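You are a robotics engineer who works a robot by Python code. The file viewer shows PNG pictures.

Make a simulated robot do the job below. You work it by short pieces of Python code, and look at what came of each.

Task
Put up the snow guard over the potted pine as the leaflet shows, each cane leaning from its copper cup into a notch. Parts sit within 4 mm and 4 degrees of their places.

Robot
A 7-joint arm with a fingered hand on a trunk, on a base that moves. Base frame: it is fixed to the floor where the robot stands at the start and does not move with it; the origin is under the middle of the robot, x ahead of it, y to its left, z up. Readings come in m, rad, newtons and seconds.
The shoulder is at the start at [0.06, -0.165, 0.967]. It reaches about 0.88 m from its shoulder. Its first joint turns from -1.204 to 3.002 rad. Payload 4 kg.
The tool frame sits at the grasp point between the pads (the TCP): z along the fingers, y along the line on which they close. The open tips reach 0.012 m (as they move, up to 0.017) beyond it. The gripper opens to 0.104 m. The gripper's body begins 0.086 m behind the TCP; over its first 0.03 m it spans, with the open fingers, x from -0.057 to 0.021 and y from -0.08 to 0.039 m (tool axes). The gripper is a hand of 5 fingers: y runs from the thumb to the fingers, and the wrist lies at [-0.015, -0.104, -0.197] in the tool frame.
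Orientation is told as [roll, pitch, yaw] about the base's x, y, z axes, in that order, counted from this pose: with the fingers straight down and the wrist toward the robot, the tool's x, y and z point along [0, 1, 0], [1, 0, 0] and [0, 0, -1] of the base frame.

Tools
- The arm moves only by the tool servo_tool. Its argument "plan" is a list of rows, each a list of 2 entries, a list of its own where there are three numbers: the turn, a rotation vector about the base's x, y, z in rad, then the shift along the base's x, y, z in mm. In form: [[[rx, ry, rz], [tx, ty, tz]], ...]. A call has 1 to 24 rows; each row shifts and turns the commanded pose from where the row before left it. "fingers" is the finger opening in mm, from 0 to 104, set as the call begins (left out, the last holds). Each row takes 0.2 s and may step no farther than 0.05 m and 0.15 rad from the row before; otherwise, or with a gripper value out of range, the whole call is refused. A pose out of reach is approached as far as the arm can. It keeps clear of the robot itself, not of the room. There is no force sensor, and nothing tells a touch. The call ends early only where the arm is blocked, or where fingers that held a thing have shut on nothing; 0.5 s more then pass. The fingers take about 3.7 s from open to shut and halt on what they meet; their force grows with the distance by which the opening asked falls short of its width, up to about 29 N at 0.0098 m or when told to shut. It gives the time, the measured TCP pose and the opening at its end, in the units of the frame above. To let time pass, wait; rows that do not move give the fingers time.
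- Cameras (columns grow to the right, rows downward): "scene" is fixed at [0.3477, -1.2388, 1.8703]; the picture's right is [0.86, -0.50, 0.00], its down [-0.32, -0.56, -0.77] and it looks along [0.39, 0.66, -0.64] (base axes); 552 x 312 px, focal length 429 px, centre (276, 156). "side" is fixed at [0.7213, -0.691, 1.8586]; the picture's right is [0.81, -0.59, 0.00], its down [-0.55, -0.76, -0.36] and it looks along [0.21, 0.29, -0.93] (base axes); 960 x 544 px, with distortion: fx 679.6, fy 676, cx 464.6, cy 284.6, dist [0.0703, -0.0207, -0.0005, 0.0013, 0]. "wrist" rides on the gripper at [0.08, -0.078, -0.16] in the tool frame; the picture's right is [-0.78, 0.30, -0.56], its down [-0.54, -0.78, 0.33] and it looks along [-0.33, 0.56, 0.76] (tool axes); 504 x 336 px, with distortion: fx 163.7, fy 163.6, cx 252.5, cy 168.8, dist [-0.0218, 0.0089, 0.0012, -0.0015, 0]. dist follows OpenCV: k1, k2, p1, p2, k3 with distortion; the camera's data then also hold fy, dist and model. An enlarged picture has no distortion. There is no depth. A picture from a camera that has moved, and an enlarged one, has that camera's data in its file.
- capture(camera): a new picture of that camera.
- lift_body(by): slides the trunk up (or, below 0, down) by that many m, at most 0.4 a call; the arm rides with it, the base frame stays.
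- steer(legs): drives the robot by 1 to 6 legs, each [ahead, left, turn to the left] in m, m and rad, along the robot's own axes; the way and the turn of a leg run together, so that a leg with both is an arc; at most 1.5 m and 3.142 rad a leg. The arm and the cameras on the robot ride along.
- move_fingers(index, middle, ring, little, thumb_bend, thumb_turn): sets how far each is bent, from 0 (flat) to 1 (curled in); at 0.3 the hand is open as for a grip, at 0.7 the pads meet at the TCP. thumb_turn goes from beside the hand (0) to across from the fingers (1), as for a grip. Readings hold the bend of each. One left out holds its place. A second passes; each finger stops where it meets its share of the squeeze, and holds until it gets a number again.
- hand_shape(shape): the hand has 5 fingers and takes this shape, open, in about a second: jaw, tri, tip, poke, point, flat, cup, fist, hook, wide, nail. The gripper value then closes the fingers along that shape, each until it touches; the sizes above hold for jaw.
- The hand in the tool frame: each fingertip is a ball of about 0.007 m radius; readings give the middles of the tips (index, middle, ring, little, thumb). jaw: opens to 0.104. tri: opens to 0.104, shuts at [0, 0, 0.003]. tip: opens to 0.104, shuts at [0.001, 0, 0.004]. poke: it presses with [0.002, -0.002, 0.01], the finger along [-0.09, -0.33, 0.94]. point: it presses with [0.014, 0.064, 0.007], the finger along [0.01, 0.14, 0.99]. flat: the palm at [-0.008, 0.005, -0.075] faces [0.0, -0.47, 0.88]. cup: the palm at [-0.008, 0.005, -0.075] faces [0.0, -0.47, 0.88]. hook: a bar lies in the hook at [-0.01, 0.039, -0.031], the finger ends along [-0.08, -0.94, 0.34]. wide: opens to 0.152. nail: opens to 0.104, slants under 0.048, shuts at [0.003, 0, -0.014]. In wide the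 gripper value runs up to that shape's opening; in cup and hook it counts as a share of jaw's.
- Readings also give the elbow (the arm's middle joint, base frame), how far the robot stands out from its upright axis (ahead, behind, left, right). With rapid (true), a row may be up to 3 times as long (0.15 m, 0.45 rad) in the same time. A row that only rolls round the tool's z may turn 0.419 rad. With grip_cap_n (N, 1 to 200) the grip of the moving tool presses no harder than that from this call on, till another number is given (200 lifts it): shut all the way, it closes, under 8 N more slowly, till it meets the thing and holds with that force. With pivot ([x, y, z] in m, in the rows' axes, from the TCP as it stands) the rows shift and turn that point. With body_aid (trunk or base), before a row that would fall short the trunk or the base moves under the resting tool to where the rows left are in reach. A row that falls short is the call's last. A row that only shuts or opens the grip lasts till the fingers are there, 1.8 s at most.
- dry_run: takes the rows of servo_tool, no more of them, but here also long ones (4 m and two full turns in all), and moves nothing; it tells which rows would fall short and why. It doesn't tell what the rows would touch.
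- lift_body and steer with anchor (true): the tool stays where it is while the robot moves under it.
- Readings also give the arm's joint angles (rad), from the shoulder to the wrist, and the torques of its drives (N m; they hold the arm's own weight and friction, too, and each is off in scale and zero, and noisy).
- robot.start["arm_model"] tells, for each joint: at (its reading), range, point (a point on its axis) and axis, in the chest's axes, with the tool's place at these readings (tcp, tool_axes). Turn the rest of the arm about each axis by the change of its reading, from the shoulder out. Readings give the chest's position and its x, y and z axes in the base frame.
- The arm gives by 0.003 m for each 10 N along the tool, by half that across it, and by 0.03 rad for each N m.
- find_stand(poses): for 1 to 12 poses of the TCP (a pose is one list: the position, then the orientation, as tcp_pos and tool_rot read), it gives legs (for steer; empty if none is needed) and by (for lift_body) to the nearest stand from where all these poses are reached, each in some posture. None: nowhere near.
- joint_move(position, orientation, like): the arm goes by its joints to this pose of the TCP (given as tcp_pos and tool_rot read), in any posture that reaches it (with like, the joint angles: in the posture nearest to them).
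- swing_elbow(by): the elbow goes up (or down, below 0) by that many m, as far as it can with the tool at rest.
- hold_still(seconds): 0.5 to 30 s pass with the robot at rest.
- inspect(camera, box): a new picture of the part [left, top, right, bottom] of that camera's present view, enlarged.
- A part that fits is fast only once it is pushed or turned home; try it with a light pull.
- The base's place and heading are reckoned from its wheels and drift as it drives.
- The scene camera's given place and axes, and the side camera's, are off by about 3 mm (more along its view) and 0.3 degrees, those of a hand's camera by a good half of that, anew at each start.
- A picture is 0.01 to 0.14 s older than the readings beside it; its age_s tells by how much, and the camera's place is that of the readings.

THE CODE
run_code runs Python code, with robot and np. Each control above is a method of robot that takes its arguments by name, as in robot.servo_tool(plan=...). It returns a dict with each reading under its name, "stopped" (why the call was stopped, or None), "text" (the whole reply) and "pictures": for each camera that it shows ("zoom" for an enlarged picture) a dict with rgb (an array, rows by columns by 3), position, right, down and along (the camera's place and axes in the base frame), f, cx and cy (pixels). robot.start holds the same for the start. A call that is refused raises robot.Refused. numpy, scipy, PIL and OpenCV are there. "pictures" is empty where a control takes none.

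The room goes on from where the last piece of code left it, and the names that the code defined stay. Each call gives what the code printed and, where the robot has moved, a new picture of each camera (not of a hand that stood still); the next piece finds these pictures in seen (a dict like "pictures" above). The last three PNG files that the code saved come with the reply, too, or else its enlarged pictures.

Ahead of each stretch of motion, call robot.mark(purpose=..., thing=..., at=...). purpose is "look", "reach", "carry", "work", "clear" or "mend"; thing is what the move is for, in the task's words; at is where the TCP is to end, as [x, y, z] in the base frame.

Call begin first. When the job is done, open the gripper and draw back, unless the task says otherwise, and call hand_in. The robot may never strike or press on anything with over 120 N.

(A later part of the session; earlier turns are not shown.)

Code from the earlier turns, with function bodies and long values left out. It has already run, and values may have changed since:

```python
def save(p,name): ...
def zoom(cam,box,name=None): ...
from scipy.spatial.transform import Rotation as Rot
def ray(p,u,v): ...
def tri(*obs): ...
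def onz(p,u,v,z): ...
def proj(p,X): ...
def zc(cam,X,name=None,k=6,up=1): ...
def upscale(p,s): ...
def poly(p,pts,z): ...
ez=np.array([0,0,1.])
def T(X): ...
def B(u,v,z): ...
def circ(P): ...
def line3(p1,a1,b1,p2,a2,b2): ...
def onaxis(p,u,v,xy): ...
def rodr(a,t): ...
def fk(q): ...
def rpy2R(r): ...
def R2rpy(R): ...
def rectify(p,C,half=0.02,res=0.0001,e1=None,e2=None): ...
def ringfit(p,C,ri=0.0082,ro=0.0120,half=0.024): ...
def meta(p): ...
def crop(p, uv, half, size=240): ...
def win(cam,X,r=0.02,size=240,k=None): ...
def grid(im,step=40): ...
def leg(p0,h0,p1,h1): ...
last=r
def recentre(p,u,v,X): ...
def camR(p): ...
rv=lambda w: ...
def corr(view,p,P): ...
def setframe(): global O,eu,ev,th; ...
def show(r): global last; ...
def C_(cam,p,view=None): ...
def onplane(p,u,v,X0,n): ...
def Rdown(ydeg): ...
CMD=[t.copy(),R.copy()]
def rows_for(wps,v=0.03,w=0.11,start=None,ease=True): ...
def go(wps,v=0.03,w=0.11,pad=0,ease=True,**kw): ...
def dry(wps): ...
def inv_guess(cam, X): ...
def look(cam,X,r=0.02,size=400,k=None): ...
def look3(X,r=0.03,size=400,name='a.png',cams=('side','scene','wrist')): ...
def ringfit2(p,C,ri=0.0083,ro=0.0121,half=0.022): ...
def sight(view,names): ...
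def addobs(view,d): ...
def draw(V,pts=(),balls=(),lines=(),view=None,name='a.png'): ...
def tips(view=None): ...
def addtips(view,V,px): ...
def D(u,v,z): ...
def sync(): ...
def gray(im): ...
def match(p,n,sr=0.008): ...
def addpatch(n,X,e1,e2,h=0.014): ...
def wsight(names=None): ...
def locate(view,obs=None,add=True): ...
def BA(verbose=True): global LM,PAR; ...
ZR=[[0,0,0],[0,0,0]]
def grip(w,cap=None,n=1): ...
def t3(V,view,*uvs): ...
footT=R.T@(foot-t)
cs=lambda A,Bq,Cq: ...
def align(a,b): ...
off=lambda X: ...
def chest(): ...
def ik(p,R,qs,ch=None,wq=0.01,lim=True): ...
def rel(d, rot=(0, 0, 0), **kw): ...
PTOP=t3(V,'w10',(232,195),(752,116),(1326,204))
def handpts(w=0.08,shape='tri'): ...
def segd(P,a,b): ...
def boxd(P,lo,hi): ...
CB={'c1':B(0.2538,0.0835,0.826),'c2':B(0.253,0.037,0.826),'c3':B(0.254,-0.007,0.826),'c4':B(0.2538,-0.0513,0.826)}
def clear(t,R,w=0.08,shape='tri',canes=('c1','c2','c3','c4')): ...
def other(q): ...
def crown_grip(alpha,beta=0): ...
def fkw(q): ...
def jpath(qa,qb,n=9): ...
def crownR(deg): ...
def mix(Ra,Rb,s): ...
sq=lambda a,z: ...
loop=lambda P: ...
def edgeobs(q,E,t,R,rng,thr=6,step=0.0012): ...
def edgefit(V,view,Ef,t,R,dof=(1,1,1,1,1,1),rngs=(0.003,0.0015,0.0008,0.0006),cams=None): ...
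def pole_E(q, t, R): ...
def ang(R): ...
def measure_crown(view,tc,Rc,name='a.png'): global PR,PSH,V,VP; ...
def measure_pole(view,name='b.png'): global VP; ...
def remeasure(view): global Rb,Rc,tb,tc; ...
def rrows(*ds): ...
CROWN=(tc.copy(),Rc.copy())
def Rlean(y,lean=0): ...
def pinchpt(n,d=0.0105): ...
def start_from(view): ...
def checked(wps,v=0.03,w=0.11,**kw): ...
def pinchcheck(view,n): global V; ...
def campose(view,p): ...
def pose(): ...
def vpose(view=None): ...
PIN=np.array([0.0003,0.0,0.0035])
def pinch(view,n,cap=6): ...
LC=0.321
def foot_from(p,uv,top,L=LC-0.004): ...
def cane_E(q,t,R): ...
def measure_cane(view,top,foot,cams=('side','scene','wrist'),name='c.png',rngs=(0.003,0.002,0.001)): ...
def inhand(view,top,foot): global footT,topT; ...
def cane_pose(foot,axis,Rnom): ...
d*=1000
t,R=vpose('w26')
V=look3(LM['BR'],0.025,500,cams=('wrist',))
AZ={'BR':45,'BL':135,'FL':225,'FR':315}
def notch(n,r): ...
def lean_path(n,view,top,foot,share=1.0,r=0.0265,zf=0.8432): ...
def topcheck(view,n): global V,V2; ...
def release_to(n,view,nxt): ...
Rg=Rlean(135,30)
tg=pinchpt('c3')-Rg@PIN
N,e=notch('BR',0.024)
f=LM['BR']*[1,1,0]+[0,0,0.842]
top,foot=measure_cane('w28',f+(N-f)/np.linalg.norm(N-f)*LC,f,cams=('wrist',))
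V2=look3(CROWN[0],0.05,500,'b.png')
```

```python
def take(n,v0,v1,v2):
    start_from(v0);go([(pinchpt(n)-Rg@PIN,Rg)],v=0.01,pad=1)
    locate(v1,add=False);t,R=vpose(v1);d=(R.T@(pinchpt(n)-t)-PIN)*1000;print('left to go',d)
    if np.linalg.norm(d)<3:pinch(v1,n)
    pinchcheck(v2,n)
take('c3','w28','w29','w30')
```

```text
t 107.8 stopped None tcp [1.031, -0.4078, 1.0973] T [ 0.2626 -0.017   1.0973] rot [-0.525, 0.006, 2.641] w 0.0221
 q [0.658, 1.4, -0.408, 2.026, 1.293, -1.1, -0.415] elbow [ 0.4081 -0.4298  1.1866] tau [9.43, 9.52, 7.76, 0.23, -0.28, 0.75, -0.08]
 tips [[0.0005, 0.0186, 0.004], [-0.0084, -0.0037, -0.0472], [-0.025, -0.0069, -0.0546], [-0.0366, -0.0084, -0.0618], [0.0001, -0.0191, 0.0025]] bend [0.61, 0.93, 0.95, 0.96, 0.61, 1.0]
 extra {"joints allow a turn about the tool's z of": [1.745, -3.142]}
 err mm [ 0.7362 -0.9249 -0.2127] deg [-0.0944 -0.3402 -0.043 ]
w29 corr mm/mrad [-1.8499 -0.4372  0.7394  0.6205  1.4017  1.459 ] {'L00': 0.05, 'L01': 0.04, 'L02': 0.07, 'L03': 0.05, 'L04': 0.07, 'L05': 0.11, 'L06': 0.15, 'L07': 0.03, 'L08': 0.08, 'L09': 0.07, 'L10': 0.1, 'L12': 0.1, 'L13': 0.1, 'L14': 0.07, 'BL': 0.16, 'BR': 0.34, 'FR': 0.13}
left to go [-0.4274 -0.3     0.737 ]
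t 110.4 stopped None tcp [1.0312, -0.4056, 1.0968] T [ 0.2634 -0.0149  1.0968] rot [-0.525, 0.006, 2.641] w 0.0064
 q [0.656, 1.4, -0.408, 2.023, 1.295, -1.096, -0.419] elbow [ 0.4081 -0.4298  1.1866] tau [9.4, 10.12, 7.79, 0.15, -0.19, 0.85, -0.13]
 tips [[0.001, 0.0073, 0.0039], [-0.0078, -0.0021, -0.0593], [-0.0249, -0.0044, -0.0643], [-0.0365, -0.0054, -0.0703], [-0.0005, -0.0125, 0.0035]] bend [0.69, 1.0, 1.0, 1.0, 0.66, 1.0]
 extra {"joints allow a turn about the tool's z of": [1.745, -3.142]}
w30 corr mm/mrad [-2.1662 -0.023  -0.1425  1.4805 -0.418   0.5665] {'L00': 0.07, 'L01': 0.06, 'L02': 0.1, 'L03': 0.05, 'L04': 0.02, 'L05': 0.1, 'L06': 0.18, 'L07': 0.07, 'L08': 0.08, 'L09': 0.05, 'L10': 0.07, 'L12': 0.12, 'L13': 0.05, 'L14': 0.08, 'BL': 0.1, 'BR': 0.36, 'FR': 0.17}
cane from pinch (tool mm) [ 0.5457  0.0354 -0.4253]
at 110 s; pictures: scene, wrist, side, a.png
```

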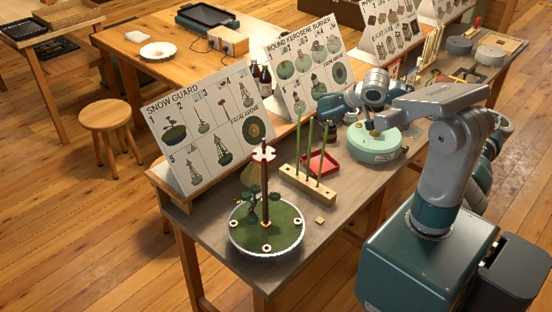

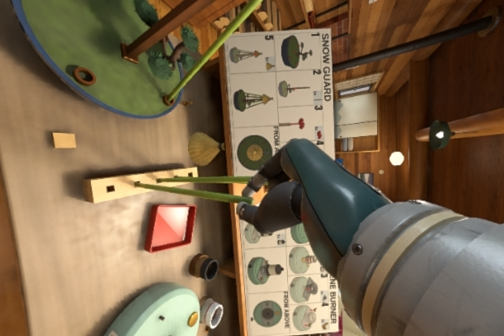

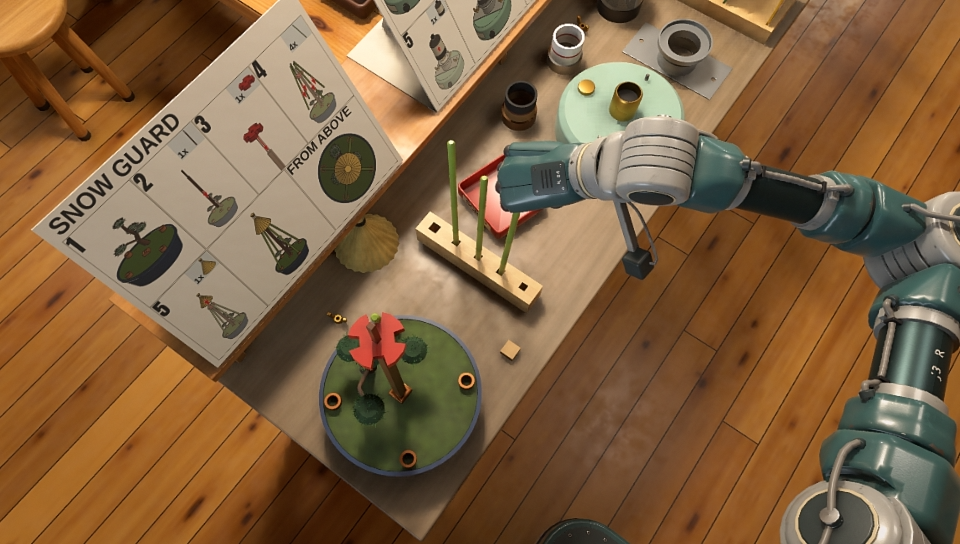

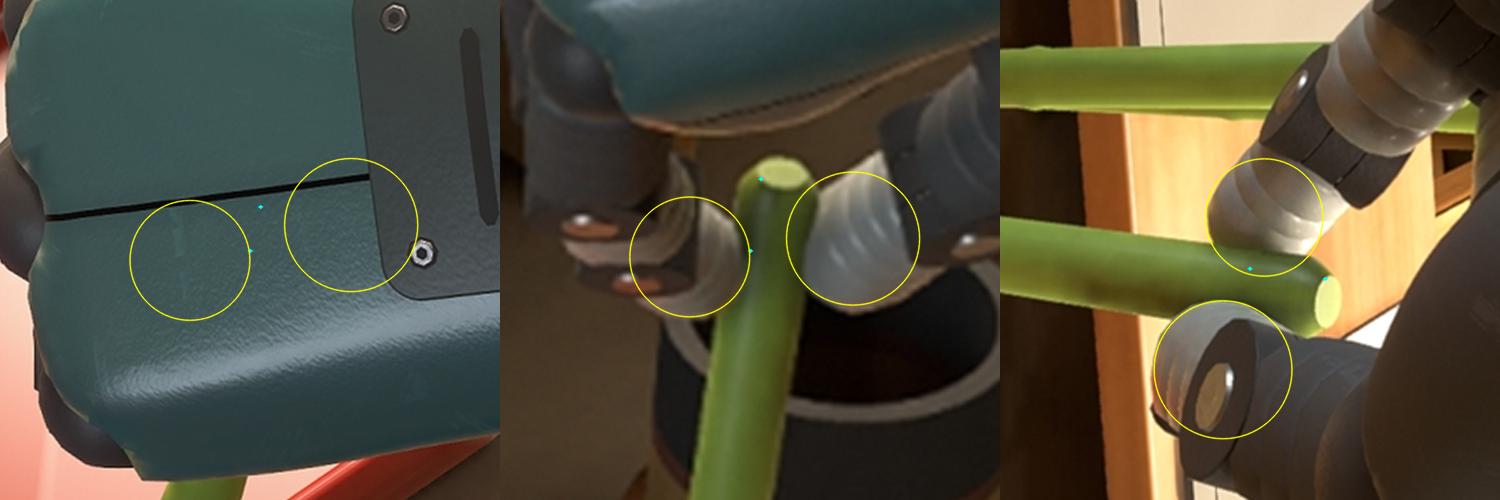

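```python
top=t3(V,'w30',None,(786,174),(1328,303));a=top-CB['c3'];a/=np.linalg.norm(a);inhand('w30',top,top-a*LC)
robot.mark(purpose='carry',thing='cane',at=B(-0.018,-0.018,1.148).tolist())
start_from('w30');R=CMD[1];p0=CMD[0].copy()
wps=[(p0+a*0.055,R),cane_pose(B(0.215,-0.04,0.876),ez,Rg),cane_pose(B(0.09,-0.088,0.878),ez,Rg),cane_pose(B(-0.02,-0.085,0.876),ez,Rg),cane_pose(LM['FL']+[0,0,0.011],ez,Rg)]
checked(wps,v=0.024,pad=1)
locate('w31',add=False)
V=look3(LM['FL']+[0,0,0.01],0.04,500)
V2=look3(CMD[0],0.03,400,'b.png')
```

```text
[ 0.2657 -0.0173  1.1059] res [0.3675 0.3675]
 in hand [-4.9048 -3.4768 -6.9272] [156.2584  15.8597 270.0088]
t 114.8 stopped None tcp [0.7229, -0.5518, 1.1766] T [-0.0736 -0.0683  1.1766] rot [-0.529, 0.057, 2.64] w 0.006
 q [1.67, 0.534, -1.201, 2.183, 1.114, -1.754, 0.525] elbow [ 0.2346 -0.179   1.2641] tau [14.35, 0.6, 6.27, -1.77, -0.81, 0.29, -0.08]
 tips [[0.0015, 0.0094, 0.0057], [-0.0078, -0.0021, -0.0593], [-0.0242, -0.0048, -0.0659], [-0.037, -0.0046, -0.0701], [-0.0005, -0.0119, 0.002]] bend [0.67, 1.0, 1.0, 1.0, 0.66, 1.0]
 extra {"joints allow a turn about the tool's z of": [2.443, -3.491]}
 err mm [-0.4938  0.7024  1.0282] deg [ 0.1883  0.1108 -0.088 ]
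w31 corr mm/mrad [-1.4729 -0.4277  0.8002  2.1399  2.7271  2.1575] {'L06': 0.12, 'L07': 0.03, 'L09': 0.08, 'L11': 0.06, 'BL': 0.2, 'BR': 3.83, 'FR': 0.06, 'FL': 0.2}
at 115 s; pictures: scene, wrist, side, a.png, b.png
```

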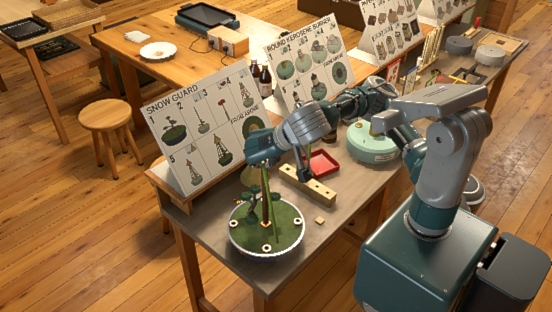

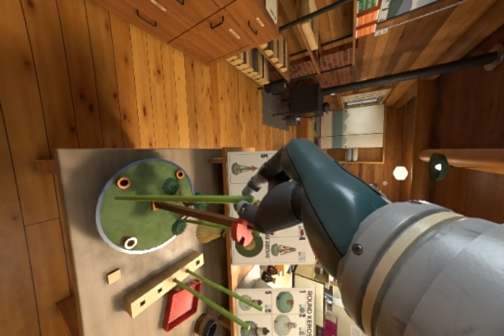

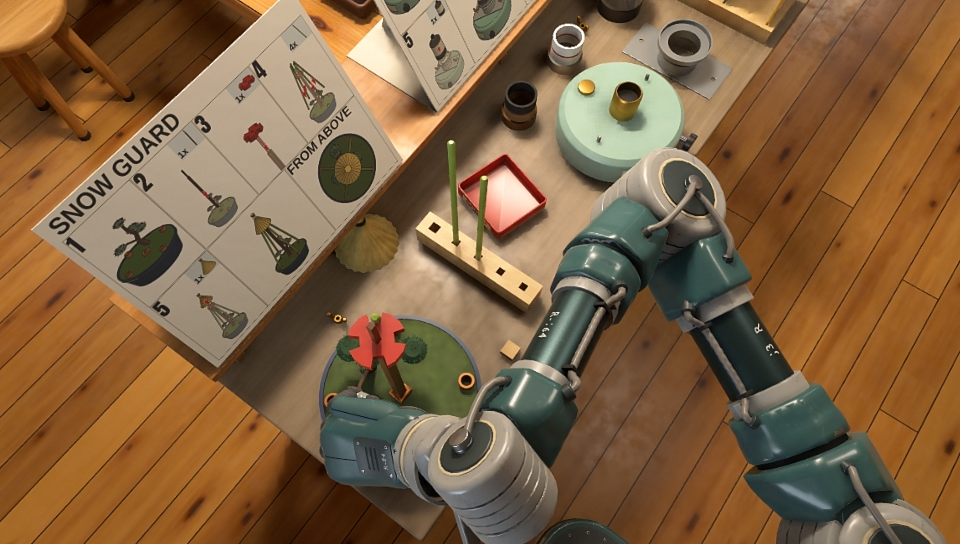

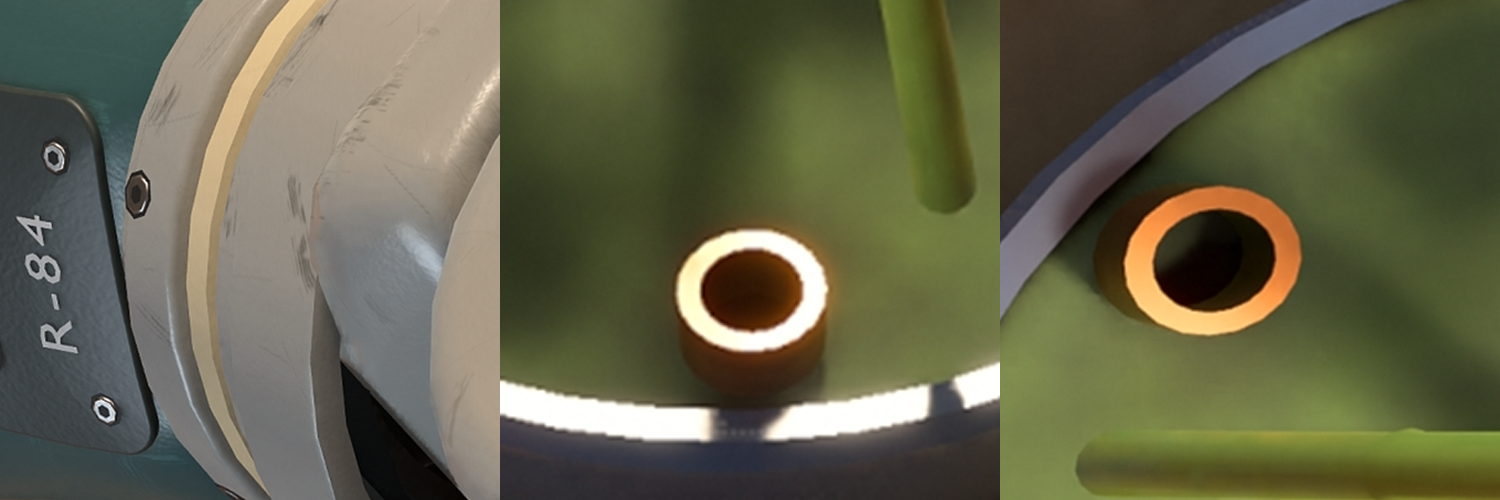

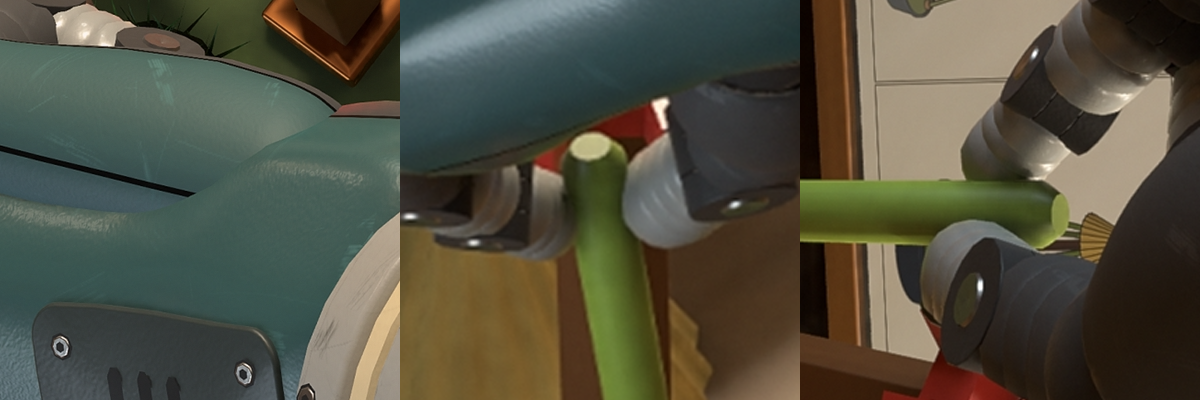

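```python
top=t3(V2,'w31',None,(591,146),(1058,213));f=t3(V,'w31',None,(947,188),(1103,465));print(np.linalg.norm(f-top))
f1=foot_from(C_('wrist',V['wrist'],'w31'),(103,465),top);f2=foot_from(C_('scene',V['scene']),(447,188),top);print(T(f1),T(f2))
foot=(f1+f2)/2;inhand('w31',top,foot)
start_from('w31')
go([cane_pose(LM['FL']+[0,0,0.0045],ez,Rg)],v=0.007,w=0.025,pad=2)
locate('w32',add=False)
V=look3(LM['FL']+[0,0,0.004],0.025,500,cams=('scene','wrist'))
```

```text
[-0.0736 -0.0678  1.1857] res [0.0587 0.0587]
   [-0.0462 -0.0934  0.8734] res [1.8258 1.8258]
0.31454625291841487
[-0.0446 -0.0947  0.8672] [-0.045  -0.0905  0.8668]
 in hand [-5.1442 -0.6107 -6.8462] [153.9605 -20.2849 271.2459]
t 116.7 stopped None tcp [0.7267, -0.552, 1.1688] T [-0.07   -0.0696  1.1688] rot [-0.524, -0.061, 2.643] w 0.006
 q [1.618, 0.597, -1.194, 2.283, 1.009, -1.691, 0.588] elbow [ 0.2542 -0.1847  1.2489] tau [15.28, -0.09, 6.4, -2.03, -0.79, 0.14, -0.11]
 tips [[0.0018, 0.0075, 0.0054], [-0.0078, -0.0021, -0.0593], [-0.0242, -0.0048, -0.0659], [-0.037, -0.0046, -0.0701], [-0.0005, -0.0119, 0.002]] bend [0.67, 1.0, 1.0, 1.0, 0.66, 1.0]
 extra {"joints allow a turn about the tool's z of": [2.443, -3.665]}
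 err mm [ 1.8482  1.6524 -0.4696] deg [ 0.2081 -0.135   0.0631]
w32 corr mm/mrad [-1.2149 -1.1769 -0.4282 -1.1686  1.2581  1.0218] {'L06': 0.09, 'L07': 0.08, 'L09': 0.07, 'L11': 0.06, 'BL': 0.08, 'BR': 0.36, 'FR': 0.03, 'FL': 0.18}
at 117 s; pictures: scene, wrist, side, a.png
```

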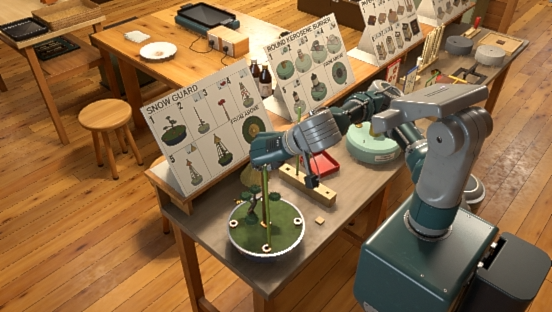

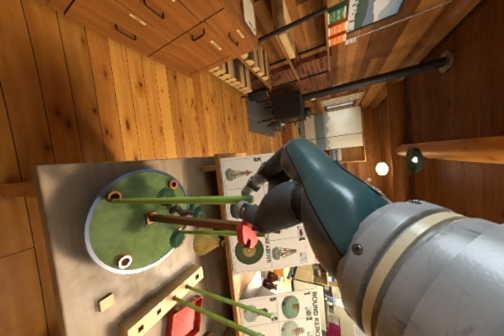

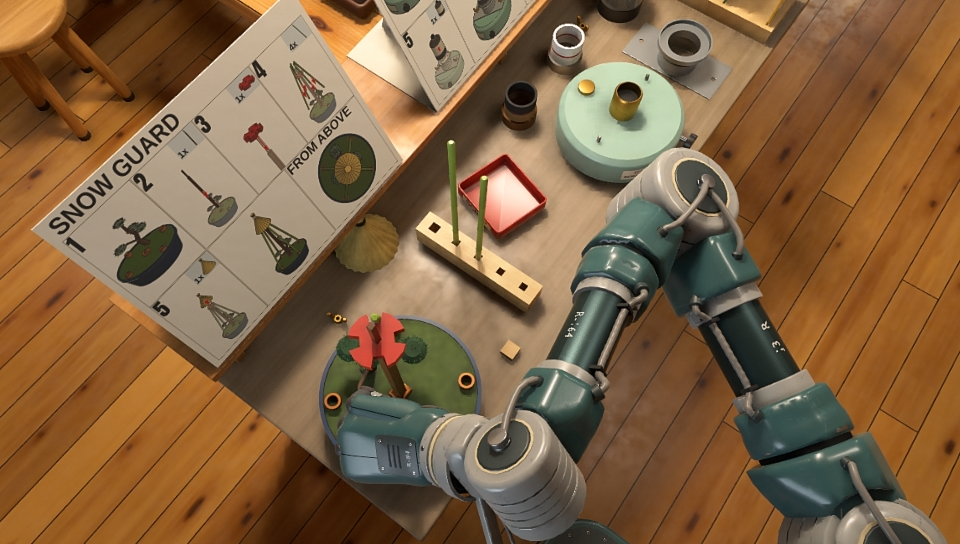

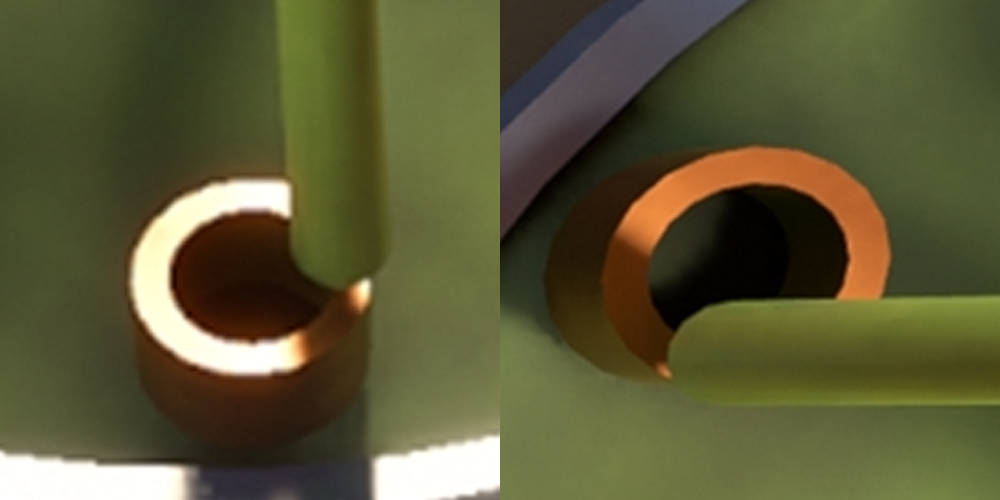

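```python
t,R=vpose('w32');top=t+R@topT
f=t3(V,'w32',(340,247),(722,352));print(np.linalg.norm(f-top))
f1=foot_from(C_('wrist',V['wrist'],'w32'),(222,352),top);f2=foot_from(C_('scene',V['scene']),(340,247),top);print(T(f1),T(f2))
foot=(f1+f2)/2;d=(T(LM['FL'])-T(foot))*1000
show(robot.servo_tool(plan=rrows(*[(d[0]*k,d[1]*k,-1*k) for k in(.15,.35,.35,.15,0)])))
locate('w33',add=False)
V=look3(LM['FL']+[0,0,0.004],0.025,500,cams=('scene','wrist'))
```

```text
[-0.0628 -0.0749  0.8534] res [0.5751 0.5751]
0.32378352047574
[-0.0638 -0.0771  0.8562] [-0.0665 -0.0793  0.8562]
t 117.8 stopped None tcp [0.719, -0.5476, 1.1674] T [-0.0761 -0.0632  1.1674] rot [-0.523, -0.059, 2.643] w 0.006
 q [1.616, 0.581, -1.203, 2.257, 0.997, -1.682, 0.578] elbow [ 0.246  -0.1856  1.2465] tau [14.33, 0.41, 6.64, -1.49, -0.88, 0.37, -0.13]
 tips [[0.0018, 0.0075, 0.0054], [-0.0078, -0.0021, -0.0593], [-0.0242, -0.0048, -0.0659], [-0.037, -0.0046, -0.0701], [0.0005, -0.012, 0.0018]] bend [0.67, 1.0, 1.0, 1.0, 0.66, 1.0]
 extra {"joints allow a turn about the tool's z of": [2.443, -3.665]}
w33 corr mm/mrad [-1.0854 -0.1813  0.2619  0.6612  1.1002  2.5929] {'L06': 0.09, 'L07': 0.02, 'L09': 0.1, 'L11': 0.11, 'BL': 0.11, 'BR': 7.49, 'FR': 0.04, 'FL': 0.09}
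at 118 s; pictures: scene, wrist, side, a.png
```

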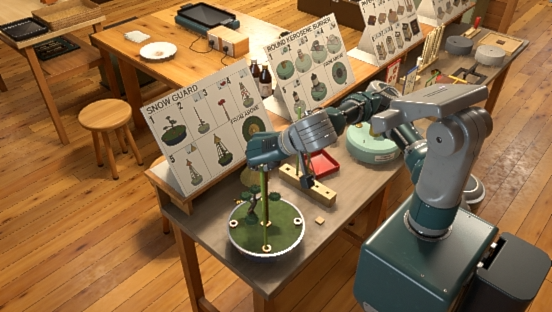

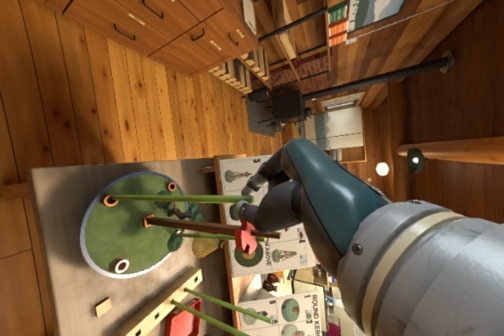

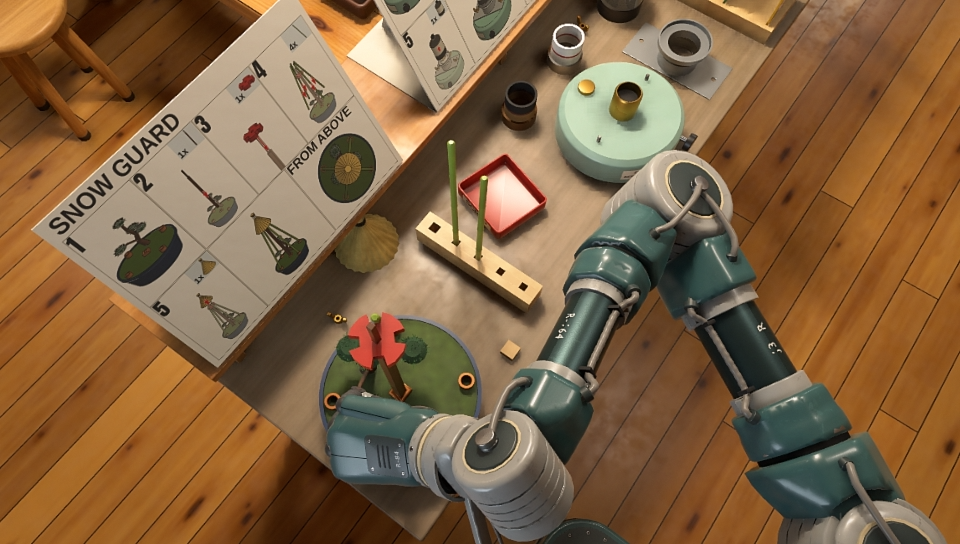

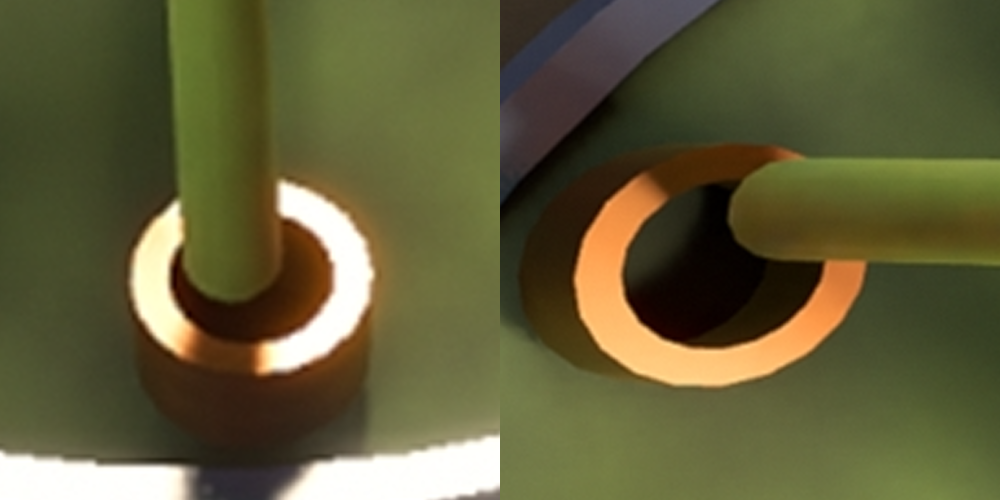

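```python
t,R=vpose('w33');top=t+R@topT
print(T(foot_from(C_('wrist',V['wrist'],'w33'),(282,210),top)),T(foot_from(C_('scene',V['scene']),(232,259),top)))
show(robot.hold_still(seconds=1.0))
locate('w34',add=False)
V=look3(LM['FL']+[0,0,0.004],0.025,500,cams=('scene','wrist'))
```

```text
[-0.0755 -0.0681  0.8547] [-0.0741 -0.0716  0.8548]
t 118.8 stopped None tcp [0.7193, -0.5474, 1.1674] T [-0.0758 -0.0631  1.1674] rot [-0.523, -0.059, 2.643] w 0.006
 q [1.614, 0.581, -1.203, 2.257, 0.995, -1.682, 0.578] elbow [ 0.2513 -0.1853  1.2487] tau [14.75, 0.23, 6.62, -1.74, -0.81, 0.26, -0.11]
 tips [[0.0018, 0.0075, 0.0054], [-0.0078, -0.0021, -0.0593], [-0.0242, -0.0048, -0.0659], [-0.037, -0.0046, -0.0701], [0.0005, -0.012, 0.0018]] bend [0.67, 1.0, 1.0, 1.0, 0.66, 1.0]
w34 corr mm/mrad [-1.0169 -0.2549  0.2063  0.6819  1.1646  2.6076] {'L06': 0.08, 'L07': 0.03, 'L09': 0.07, 'L11': 0.12, 'BL': 0.16, 'BR': 7.58, 'FR': 0.07, 'FL': 0.13}
at 119 s; pictures: scene, wrist, side, a.png
```

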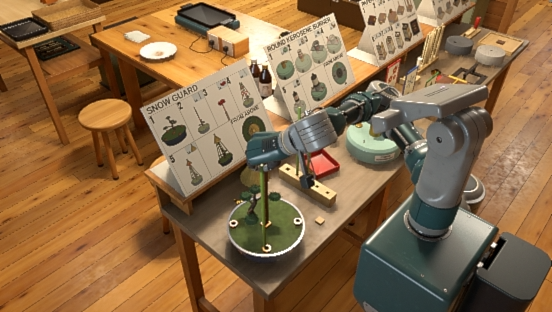

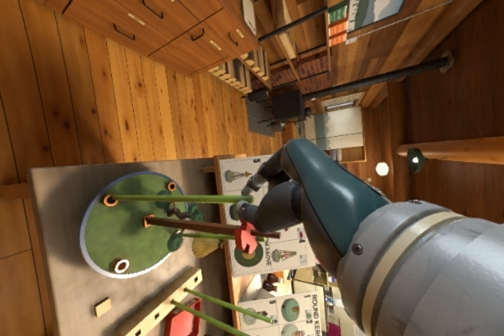

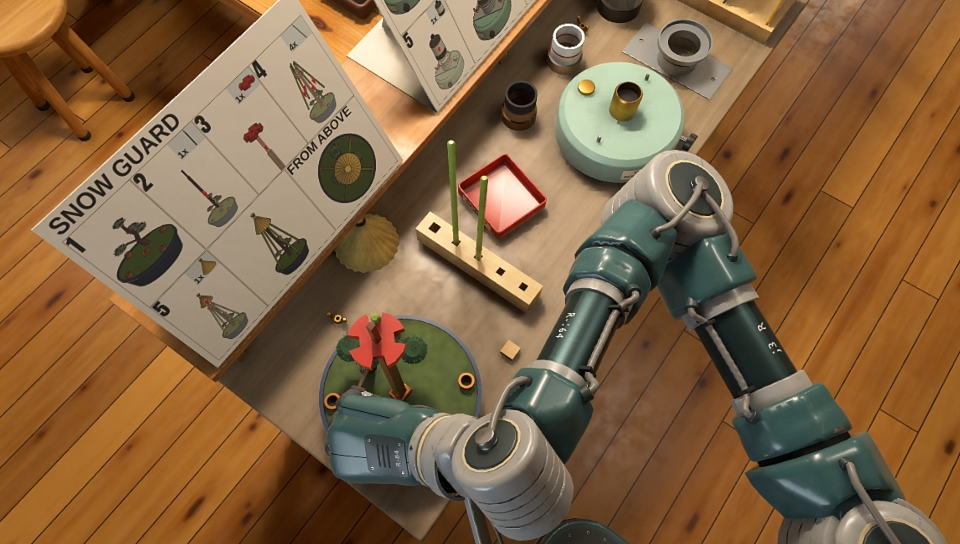

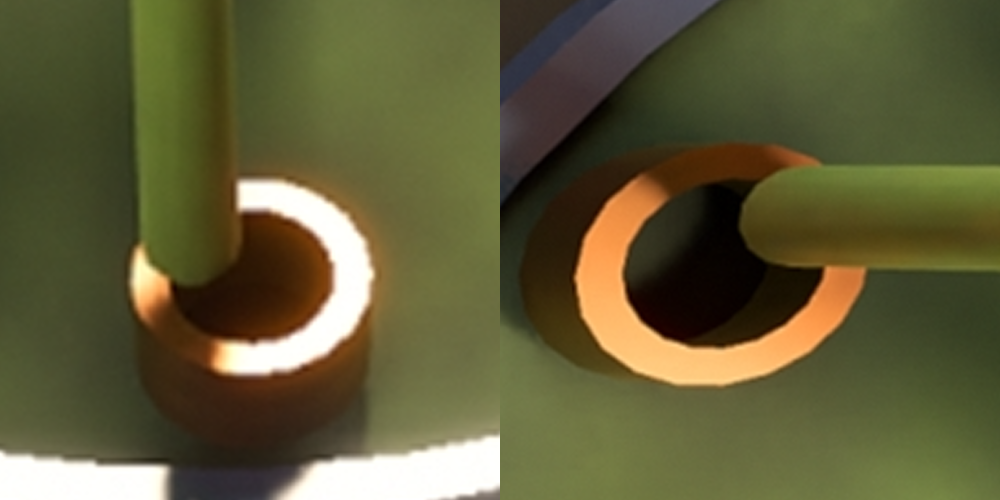

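```python
t,R=vpose('w34');top=t+R@topT
f=t3(V,'w34',(190,243),(795,217));print(np.linalg.norm(f-top))
f1=foot_from(C_('wrist',V['wrist'],'w34'),(295,217),top);f2=foot_from(C_('scene',V['scene']),(190,243),top);print(T(f1),T(f2))
foot=f1*0.5+f*0.5;d=(T(LM['FL'])-T(foot))*1000;print(d)
show(robot.servo_tool(plan=rrows(*[(d[0]*k,d[1]*k,z) for k,z in[(.15,0),(.3,0),(.3,0),(.2,-0.3),(.05,-1),(0,-2.5),(0,-3),(0,-2.5)]])))
locate('w35',add=False)
V=look3(LM['FL']+[0,0,0.004],0.025,500,cams=('scene','wrist'))
V2=look3(vpose('w35')[0],0.03,400,'b.png',cams=('scene','wrist'))
```

```text
[-0.0744 -0.0663  0.8569] res [0.2399 0.2399]
0.3188393402844659
[-0.0745 -0.0673  0.8547] [-0.0754 -0.067   0.8547]
[ 3.8015 -3.9476 -3.6041]
t 120.7 stopped None tcp [0.7241, -0.5508, 1.1577] T [-0.0721 -0.0677  1.1577] rot [-0.523, -0.059, 2.643] w 0.006
 q [1.599, 0.595, -1.21, 2.285, 0.979, -1.682, 0.592] elbow [ 0.2558 -0.1866  1.2417] tau [14.43, -0.53, 6.31, -1.54, -0.95, 0.14, -0.04]
 tips [[0.0018, 0.0075, 0.0054], [-0.0078, -0.0021, -0.0593], [-0.0242, -0.0048, -0.0659], [-0.037, -0.0046, -0.0701], [0.0005, -0.012, 0.0018]] bend [0.67, 1.0, 1.0, 1.0, 0.66, 1.0]
 extra {"joints allow a turn about the tool's z of": [2.443, -3.665]}
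w35 corr mm/mrad [-2.1162 -0.9016  0.4065  0.9837  0.808   3.1339] {'L06': 0.09, 'L07': 0.17, 'L09': 0.06, 'L11': 0.15, 'BL': 0.15, 'BR': 8.62, 'FR': 0.05, 'FL': 0.06}
at 121 s; pictures: scene, wrist, side, a.png, b.png
```

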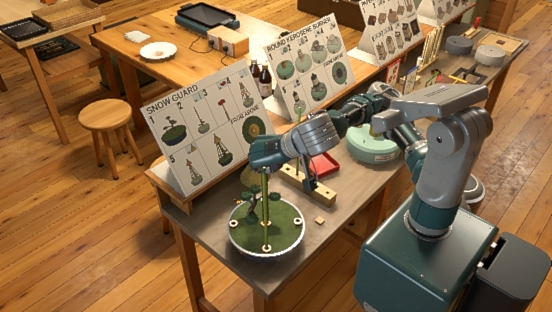

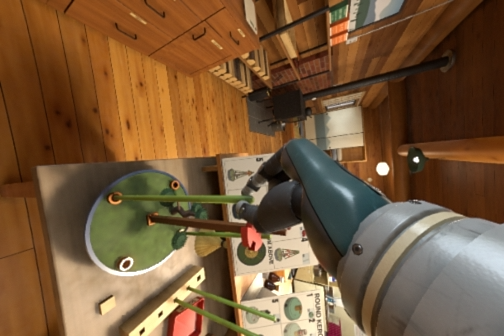

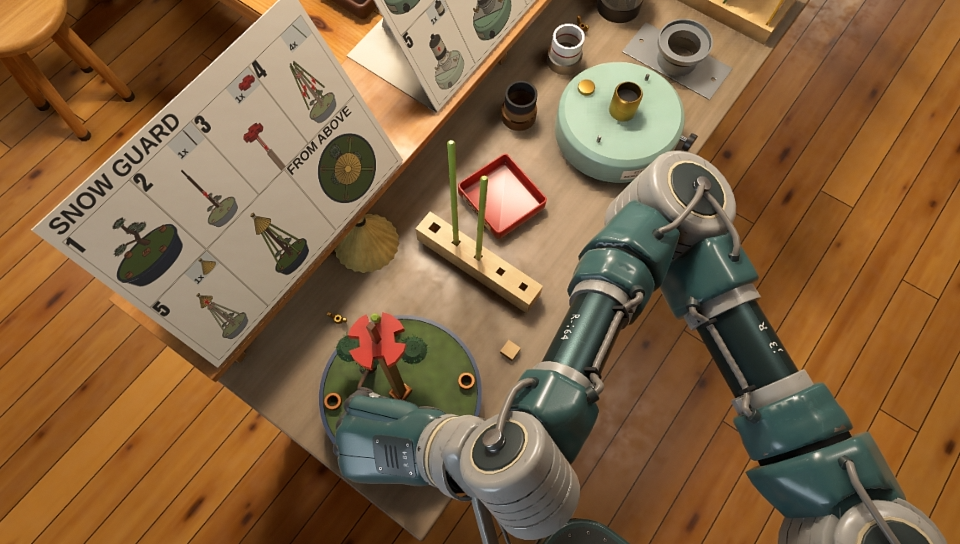

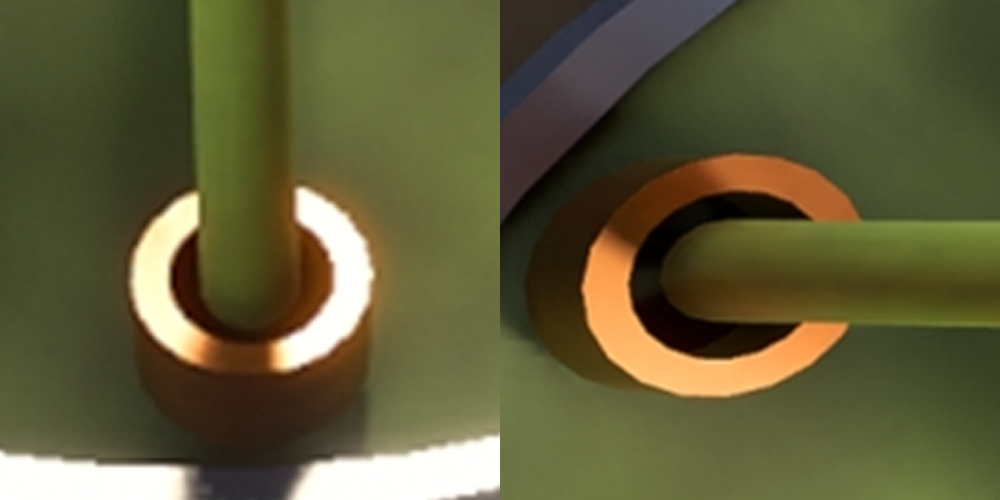

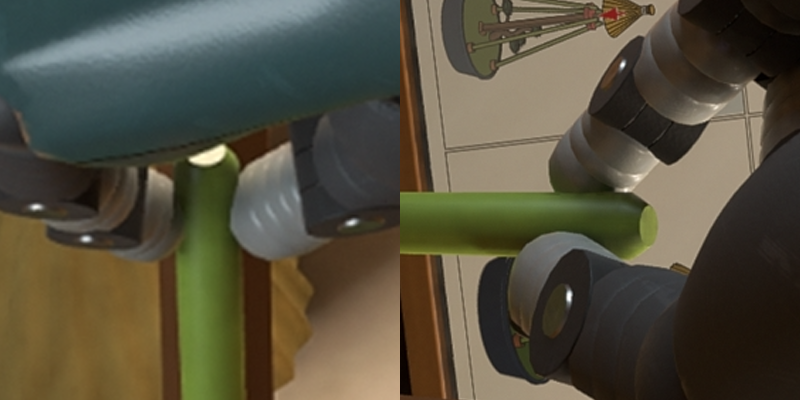

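```python
top=t3(V2,'w35',(206,153),(649,227));foot=foot_from(C_('wrist',V['wrist'],'w35'),(215,270),top);print(T(foot))
def tipclear(t,R,w=0.02):
    P,r=handpts(w,'tip');d=segd(t+P@R.T,B(0,0,1.13),PTOP-[0,0,0.003])-r-0.0055;return round(d.min()*1000,1),d.argmin()//7
for sh_ in (0,0.4,0.7,1):print(sh_,tipclear(*lean_path('FL','w35',top,foot,sh_)[-1]))
wps=lean_path('FL','w35',top,foot,0.4)
assert tipclear(*wps[-1])[0]>3
start_from('w35');checked(wps,v=0.009,w=0.04)
topcheck('w36','FL')
```

```text
[-0.0712 -0.0681  1.1666] res [0.0661 0.0661]
[-0.0711 -0.0709  0.8456]
0 (np.float64(7.1), np.int64(7))
0.4 (np.float64(3.8), np.int64(5))
0.7 (np.float64(0.8), np.int64(5))
1 (np.float64(-2.2), np.int64(5))
t 123.3 stopped None tcp [0.7631, -0.4853, 1.1448] T [-0.0163 -0.0159  1.1448] rot [-0.426, -0.066, 2.638] w 0.006
 q [1.499, 0.787, -1.148, 2.157, 1.044, -1.464, 0.375] elbow [ 0.3043 -0.2281  1.2167] tau [14.68, 0.57, 7.19, -0.91, -0.6, 0.57, -0.16]
 tips [[0.0018, 0.0075, 0.0054], [-0.0078, -0.0021, -0.0593], [-0.0242, -0.0048, -0.0659], [-0.037, -0.0046, -0.0701], [0.0005, -0.012, 0.0018]] bend [0.67, 1.0, 1.0, 1.0, 0.66, 1.0]
 extra {"joints allow a turn about the tool's z of": [2.618, -3.491]}
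 err mm [ 1.75    1.2396 -1.7331] deg [ 0.0876 -0.0871  0.2032]
w36 corr mm/mrad [-1.9668 -0.2466  0.9174  1.0637  1.7628  2.9195] {'L00': 0.05, 'L03': 0.19, 'L07': 0.03, 'L11': 0.23, 'BL': 0.04, 'BR': 0.12, 'FR': 0.05, 'FL': 0.12}
at 123 s; pictures: scene, wrist, side, a.png, b.png
```

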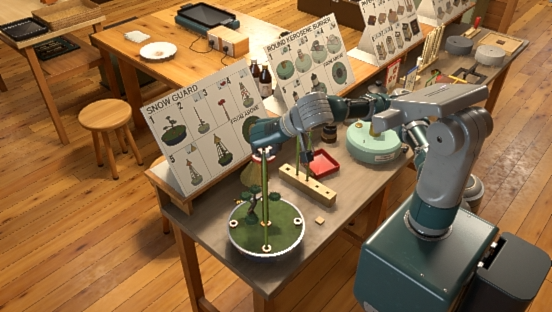

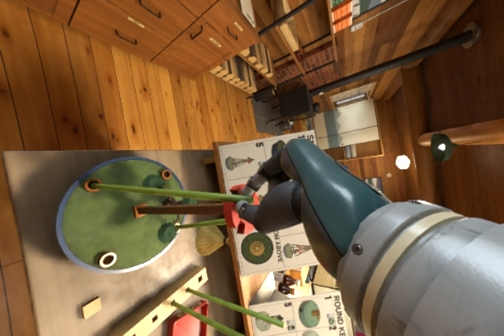

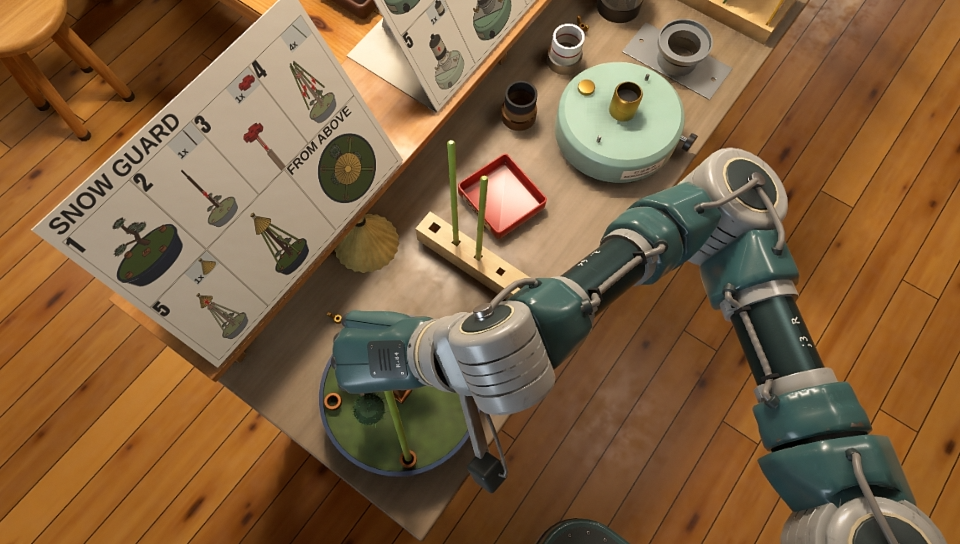

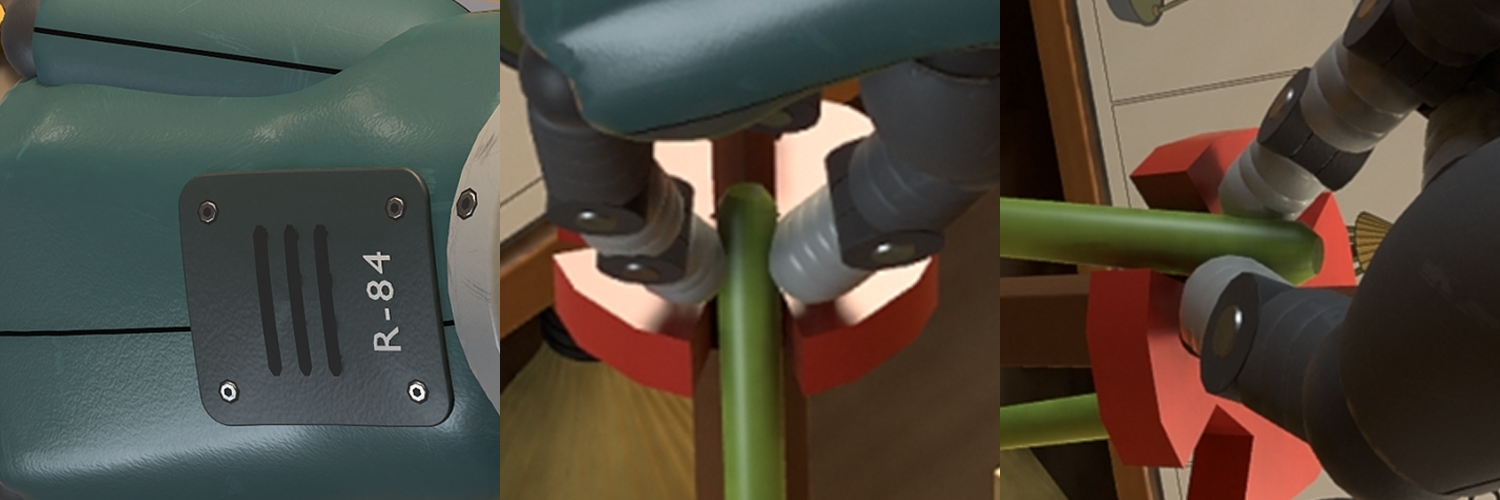

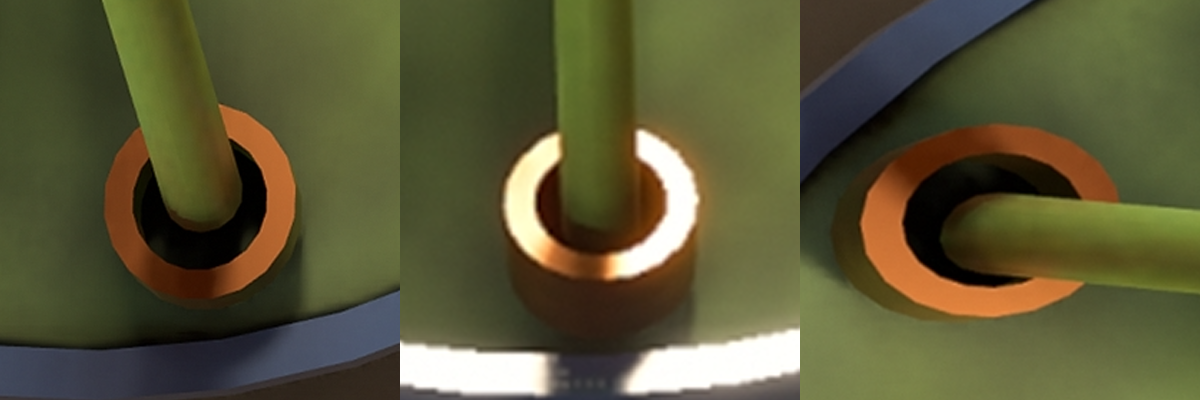

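```python
release_to('FL','w36',[])
Ra,Rb_=Rlean(45,0),Rlean(45,32)
seq=[(B(0.04,-0.085,1.2),mix(CMD[1],Ra,0.35)),(B(0.17,-0.02,1.18),mix(CMD[1],Ra,0.85)),(pinchpt('c2')+[0,0,0.03],Ra),(pinchpt('c2')+[0,0,0.003],Ra),(pinchpt('c2')+[0,0,0.095],Ra),(B(0.0707,-0.0707,1.18),Ra),(B(0.0707,-0.0707,1.158),Ra),(B(0.018,-0.018,1.148),Rlean(45,12)),
 (B(0.1,-0.04,1.18),Rlean(45,12)),(pinchpt('c1')+[0,0,0.03],Rb_),(pinchpt('c1')+[0,0,0.003],Rb_),(pinchpt('c1')+[0,0,0.1],Rb_),(B(0.05,0.145,1.2),Rb_),(B(-0.05,0.13,1.2),Rb_),(B(-0.0707,0.0707,1.16),Rb_),(B(-0.018,0.018,1.148),Rlean(45,26))]
dry(seq)
q=np.array(last['joint angles']);prev=tuple(CMD)
for a,b in seq:
    for s in(0.33,0.66,1):q,e,el,wr=ik(prev[0]+(a-prev[0])*s,mix(prev[1],b,s),q)
    prev=(a,b);print(q.round(2),round(e,2),el,wr,tipclear(a,b))
V2=look3(CROWN[0],0.05,500,'b.png')
```

```text
t 126.4 stopped None tcp [0.7489, -0.5103, 1.1751] T [-0.0369 -0.0359  1.1751] rot [-0.427, -0.066, 2.636] w 0.0247
 q [1.583, 0.723, -1.134, 2.178, 1.103, -1.552, 0.447] elbow [ 0.2894 -0.2113  1.2417] tau [15.1, 0.41, 6.93, -1.53, -0.64, 0.45, -0.1]
 tips [[0.0001, 0.0169, 0.0042], [-0.0097, -0.004, -0.0465], [-0.0253, -0.0079, -0.055], [-0.0373, -0.0081, -0.0618], [-0.0005, -0.0199, 0.0028]] bend [0.61, 0.93, 0.95, 0.96, 0.6, 1.0]
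 extra {"joints allow a turn about the tool's z of": [2.793, -3.491]}
would fall short: row 14 (row 14: the arm is stretched; short by 0.031 m and 0.0 rad; another posture of the arm reaches the last pose; with body_aid the robot looks for a place from which the rows are in reach)
fingertips at the last pose, as now bent (base frame): [[0.763, -0.438, 1.144], [0.74, -0.45, 1.194], [0.748, -0.458, 1.208], [0.755, -0.462, 1.22], [0.745, -0.47, 1.145]]
[ 1.64  0.88 -1.05  2.32  1.17 -1.84  0.93] 0.0 [ 0.3257 -0.2488  1.2546] [ 0.0321 -0.2179  1.3798] (np.float64(64.9), np.int64(1))
[ 1.56  1.01 -1.09  2.02  1.03 -1.95  1.27] 0.0 [ 0.3541 -0.2838  1.2358] [ 0.1142 -0.1203  1.3721] (np.float64(142.1), np.int64(11))
[ 1.45  1.06 -1.13  1.79  0.93 -1.79  1.3 ] 0.0 [ 0.3631 -0.298   1.2154] [ 0.1834 -0.0545  1.3216] (np.float64(144.6), np.int64(16))
[ 1.4   1.08 -1.15  1.81  0.9  -1.74  1.33] 0.0 [ 0.3657 -0.3033  1.2067] [ 0.1834 -0.0545  1.2946] (np.float64(128.5), np.int64(16))
[ 1.58  1.01 -1.1   1.71  0.96 -1.9   1.22] 0.0 [ 0.3535 -0.283   1.2393] [ 0.1834 -0.0545  1.3866] (np.float64(192.3), np.int64(16))
[ 1.96  0.81 -1.51  2.12  1.37 -2.01  1.93] 0.0 [ 0.3092 -0.2493  1.3229] [ 0.0074 -0.1552  1.3773] (np.float64(86.0), np.int64(1))
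[ 1.92  0.82 -1.54  2.15  1.34 -1.98  1.96] 0.0 [ 0.3115 -0.2479  1.3132] [ 0.0074 -0.1552  1.3553] (np.float64(81.0), np.int64(0))
[ 1.94  0.51 -1.68  1.8   1.37 -2.01  1.85] 0.0 [ 0.2241 -0.19    1.337 ] [-0.0745 -0.0733  1.3441] (np.float64(12.9), np.int64(3))
[ 2.05  0.74 -1.7   1.92  1.38 -2.01  1.71] 0.0 [ 0.291  -0.2422  1.3465] [ 0.0075 -0.0953  1.3761] (np.float64(79.1), np.int64(11))
[ 1.91  0.63 -1.95  1.2   1.1  -1.76  1.04] 0.0 [ 0.2607 -0.2047  1.315 ] [0.1247 0.0853 1.2996] (np.float64(129.7), np.int64(15))
[ 1.87  0.63 -1.96  1.22  1.09 -1.73  1.08] 0.0 [ 0.2626 -0.2026  1.3034] [0.1247 0.0853 1.2726] (np.float64(114.1), np.int64(15))
[ 2.    0.59 -1.93  1.12  1.12 -1.82  0.92] 0.0 [ 0.2503 -0.2087  1.3441] [0.1247 0.0853 1.3696] (np.float64(179.0), np.int64(16))
[ 1.89 -0.03 -1.88  0.52  1.18 -1.9   0.9 ] 0.01 [ 0.0485 -0.1499  1.3277] [-0.0888  0.136   1.3752] (np.float64(124.6), np.int64(13))
[ 1.84 -0.36 -1.89  0.12  1.17 -1.91  0.82] 2.66 [-0.0614 -0.1706  1.3036] [-0.1872  0.1156  1.3749] (np.float64(119.5), np.int64(13))
[ 1.95 -0.11 -1.97  0.87  1.47 -2.01  1.32] 0.0 [ 0.0229 -0.1589  1.3458] [-0.2095  0.0617  1.3352] (np.float64(77.2), np.int64(6))
[ 2.03  0.21 -1.92  1.42  1.51 -1.98  1.63] 0.0 [ 0.128  -0.1705  1.3706] [-0.1435 -0.0043  1.3319] (np.float64(6.5), np.int64(7))
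at 126 s; pictures: scene, wrist, side, b.png
```

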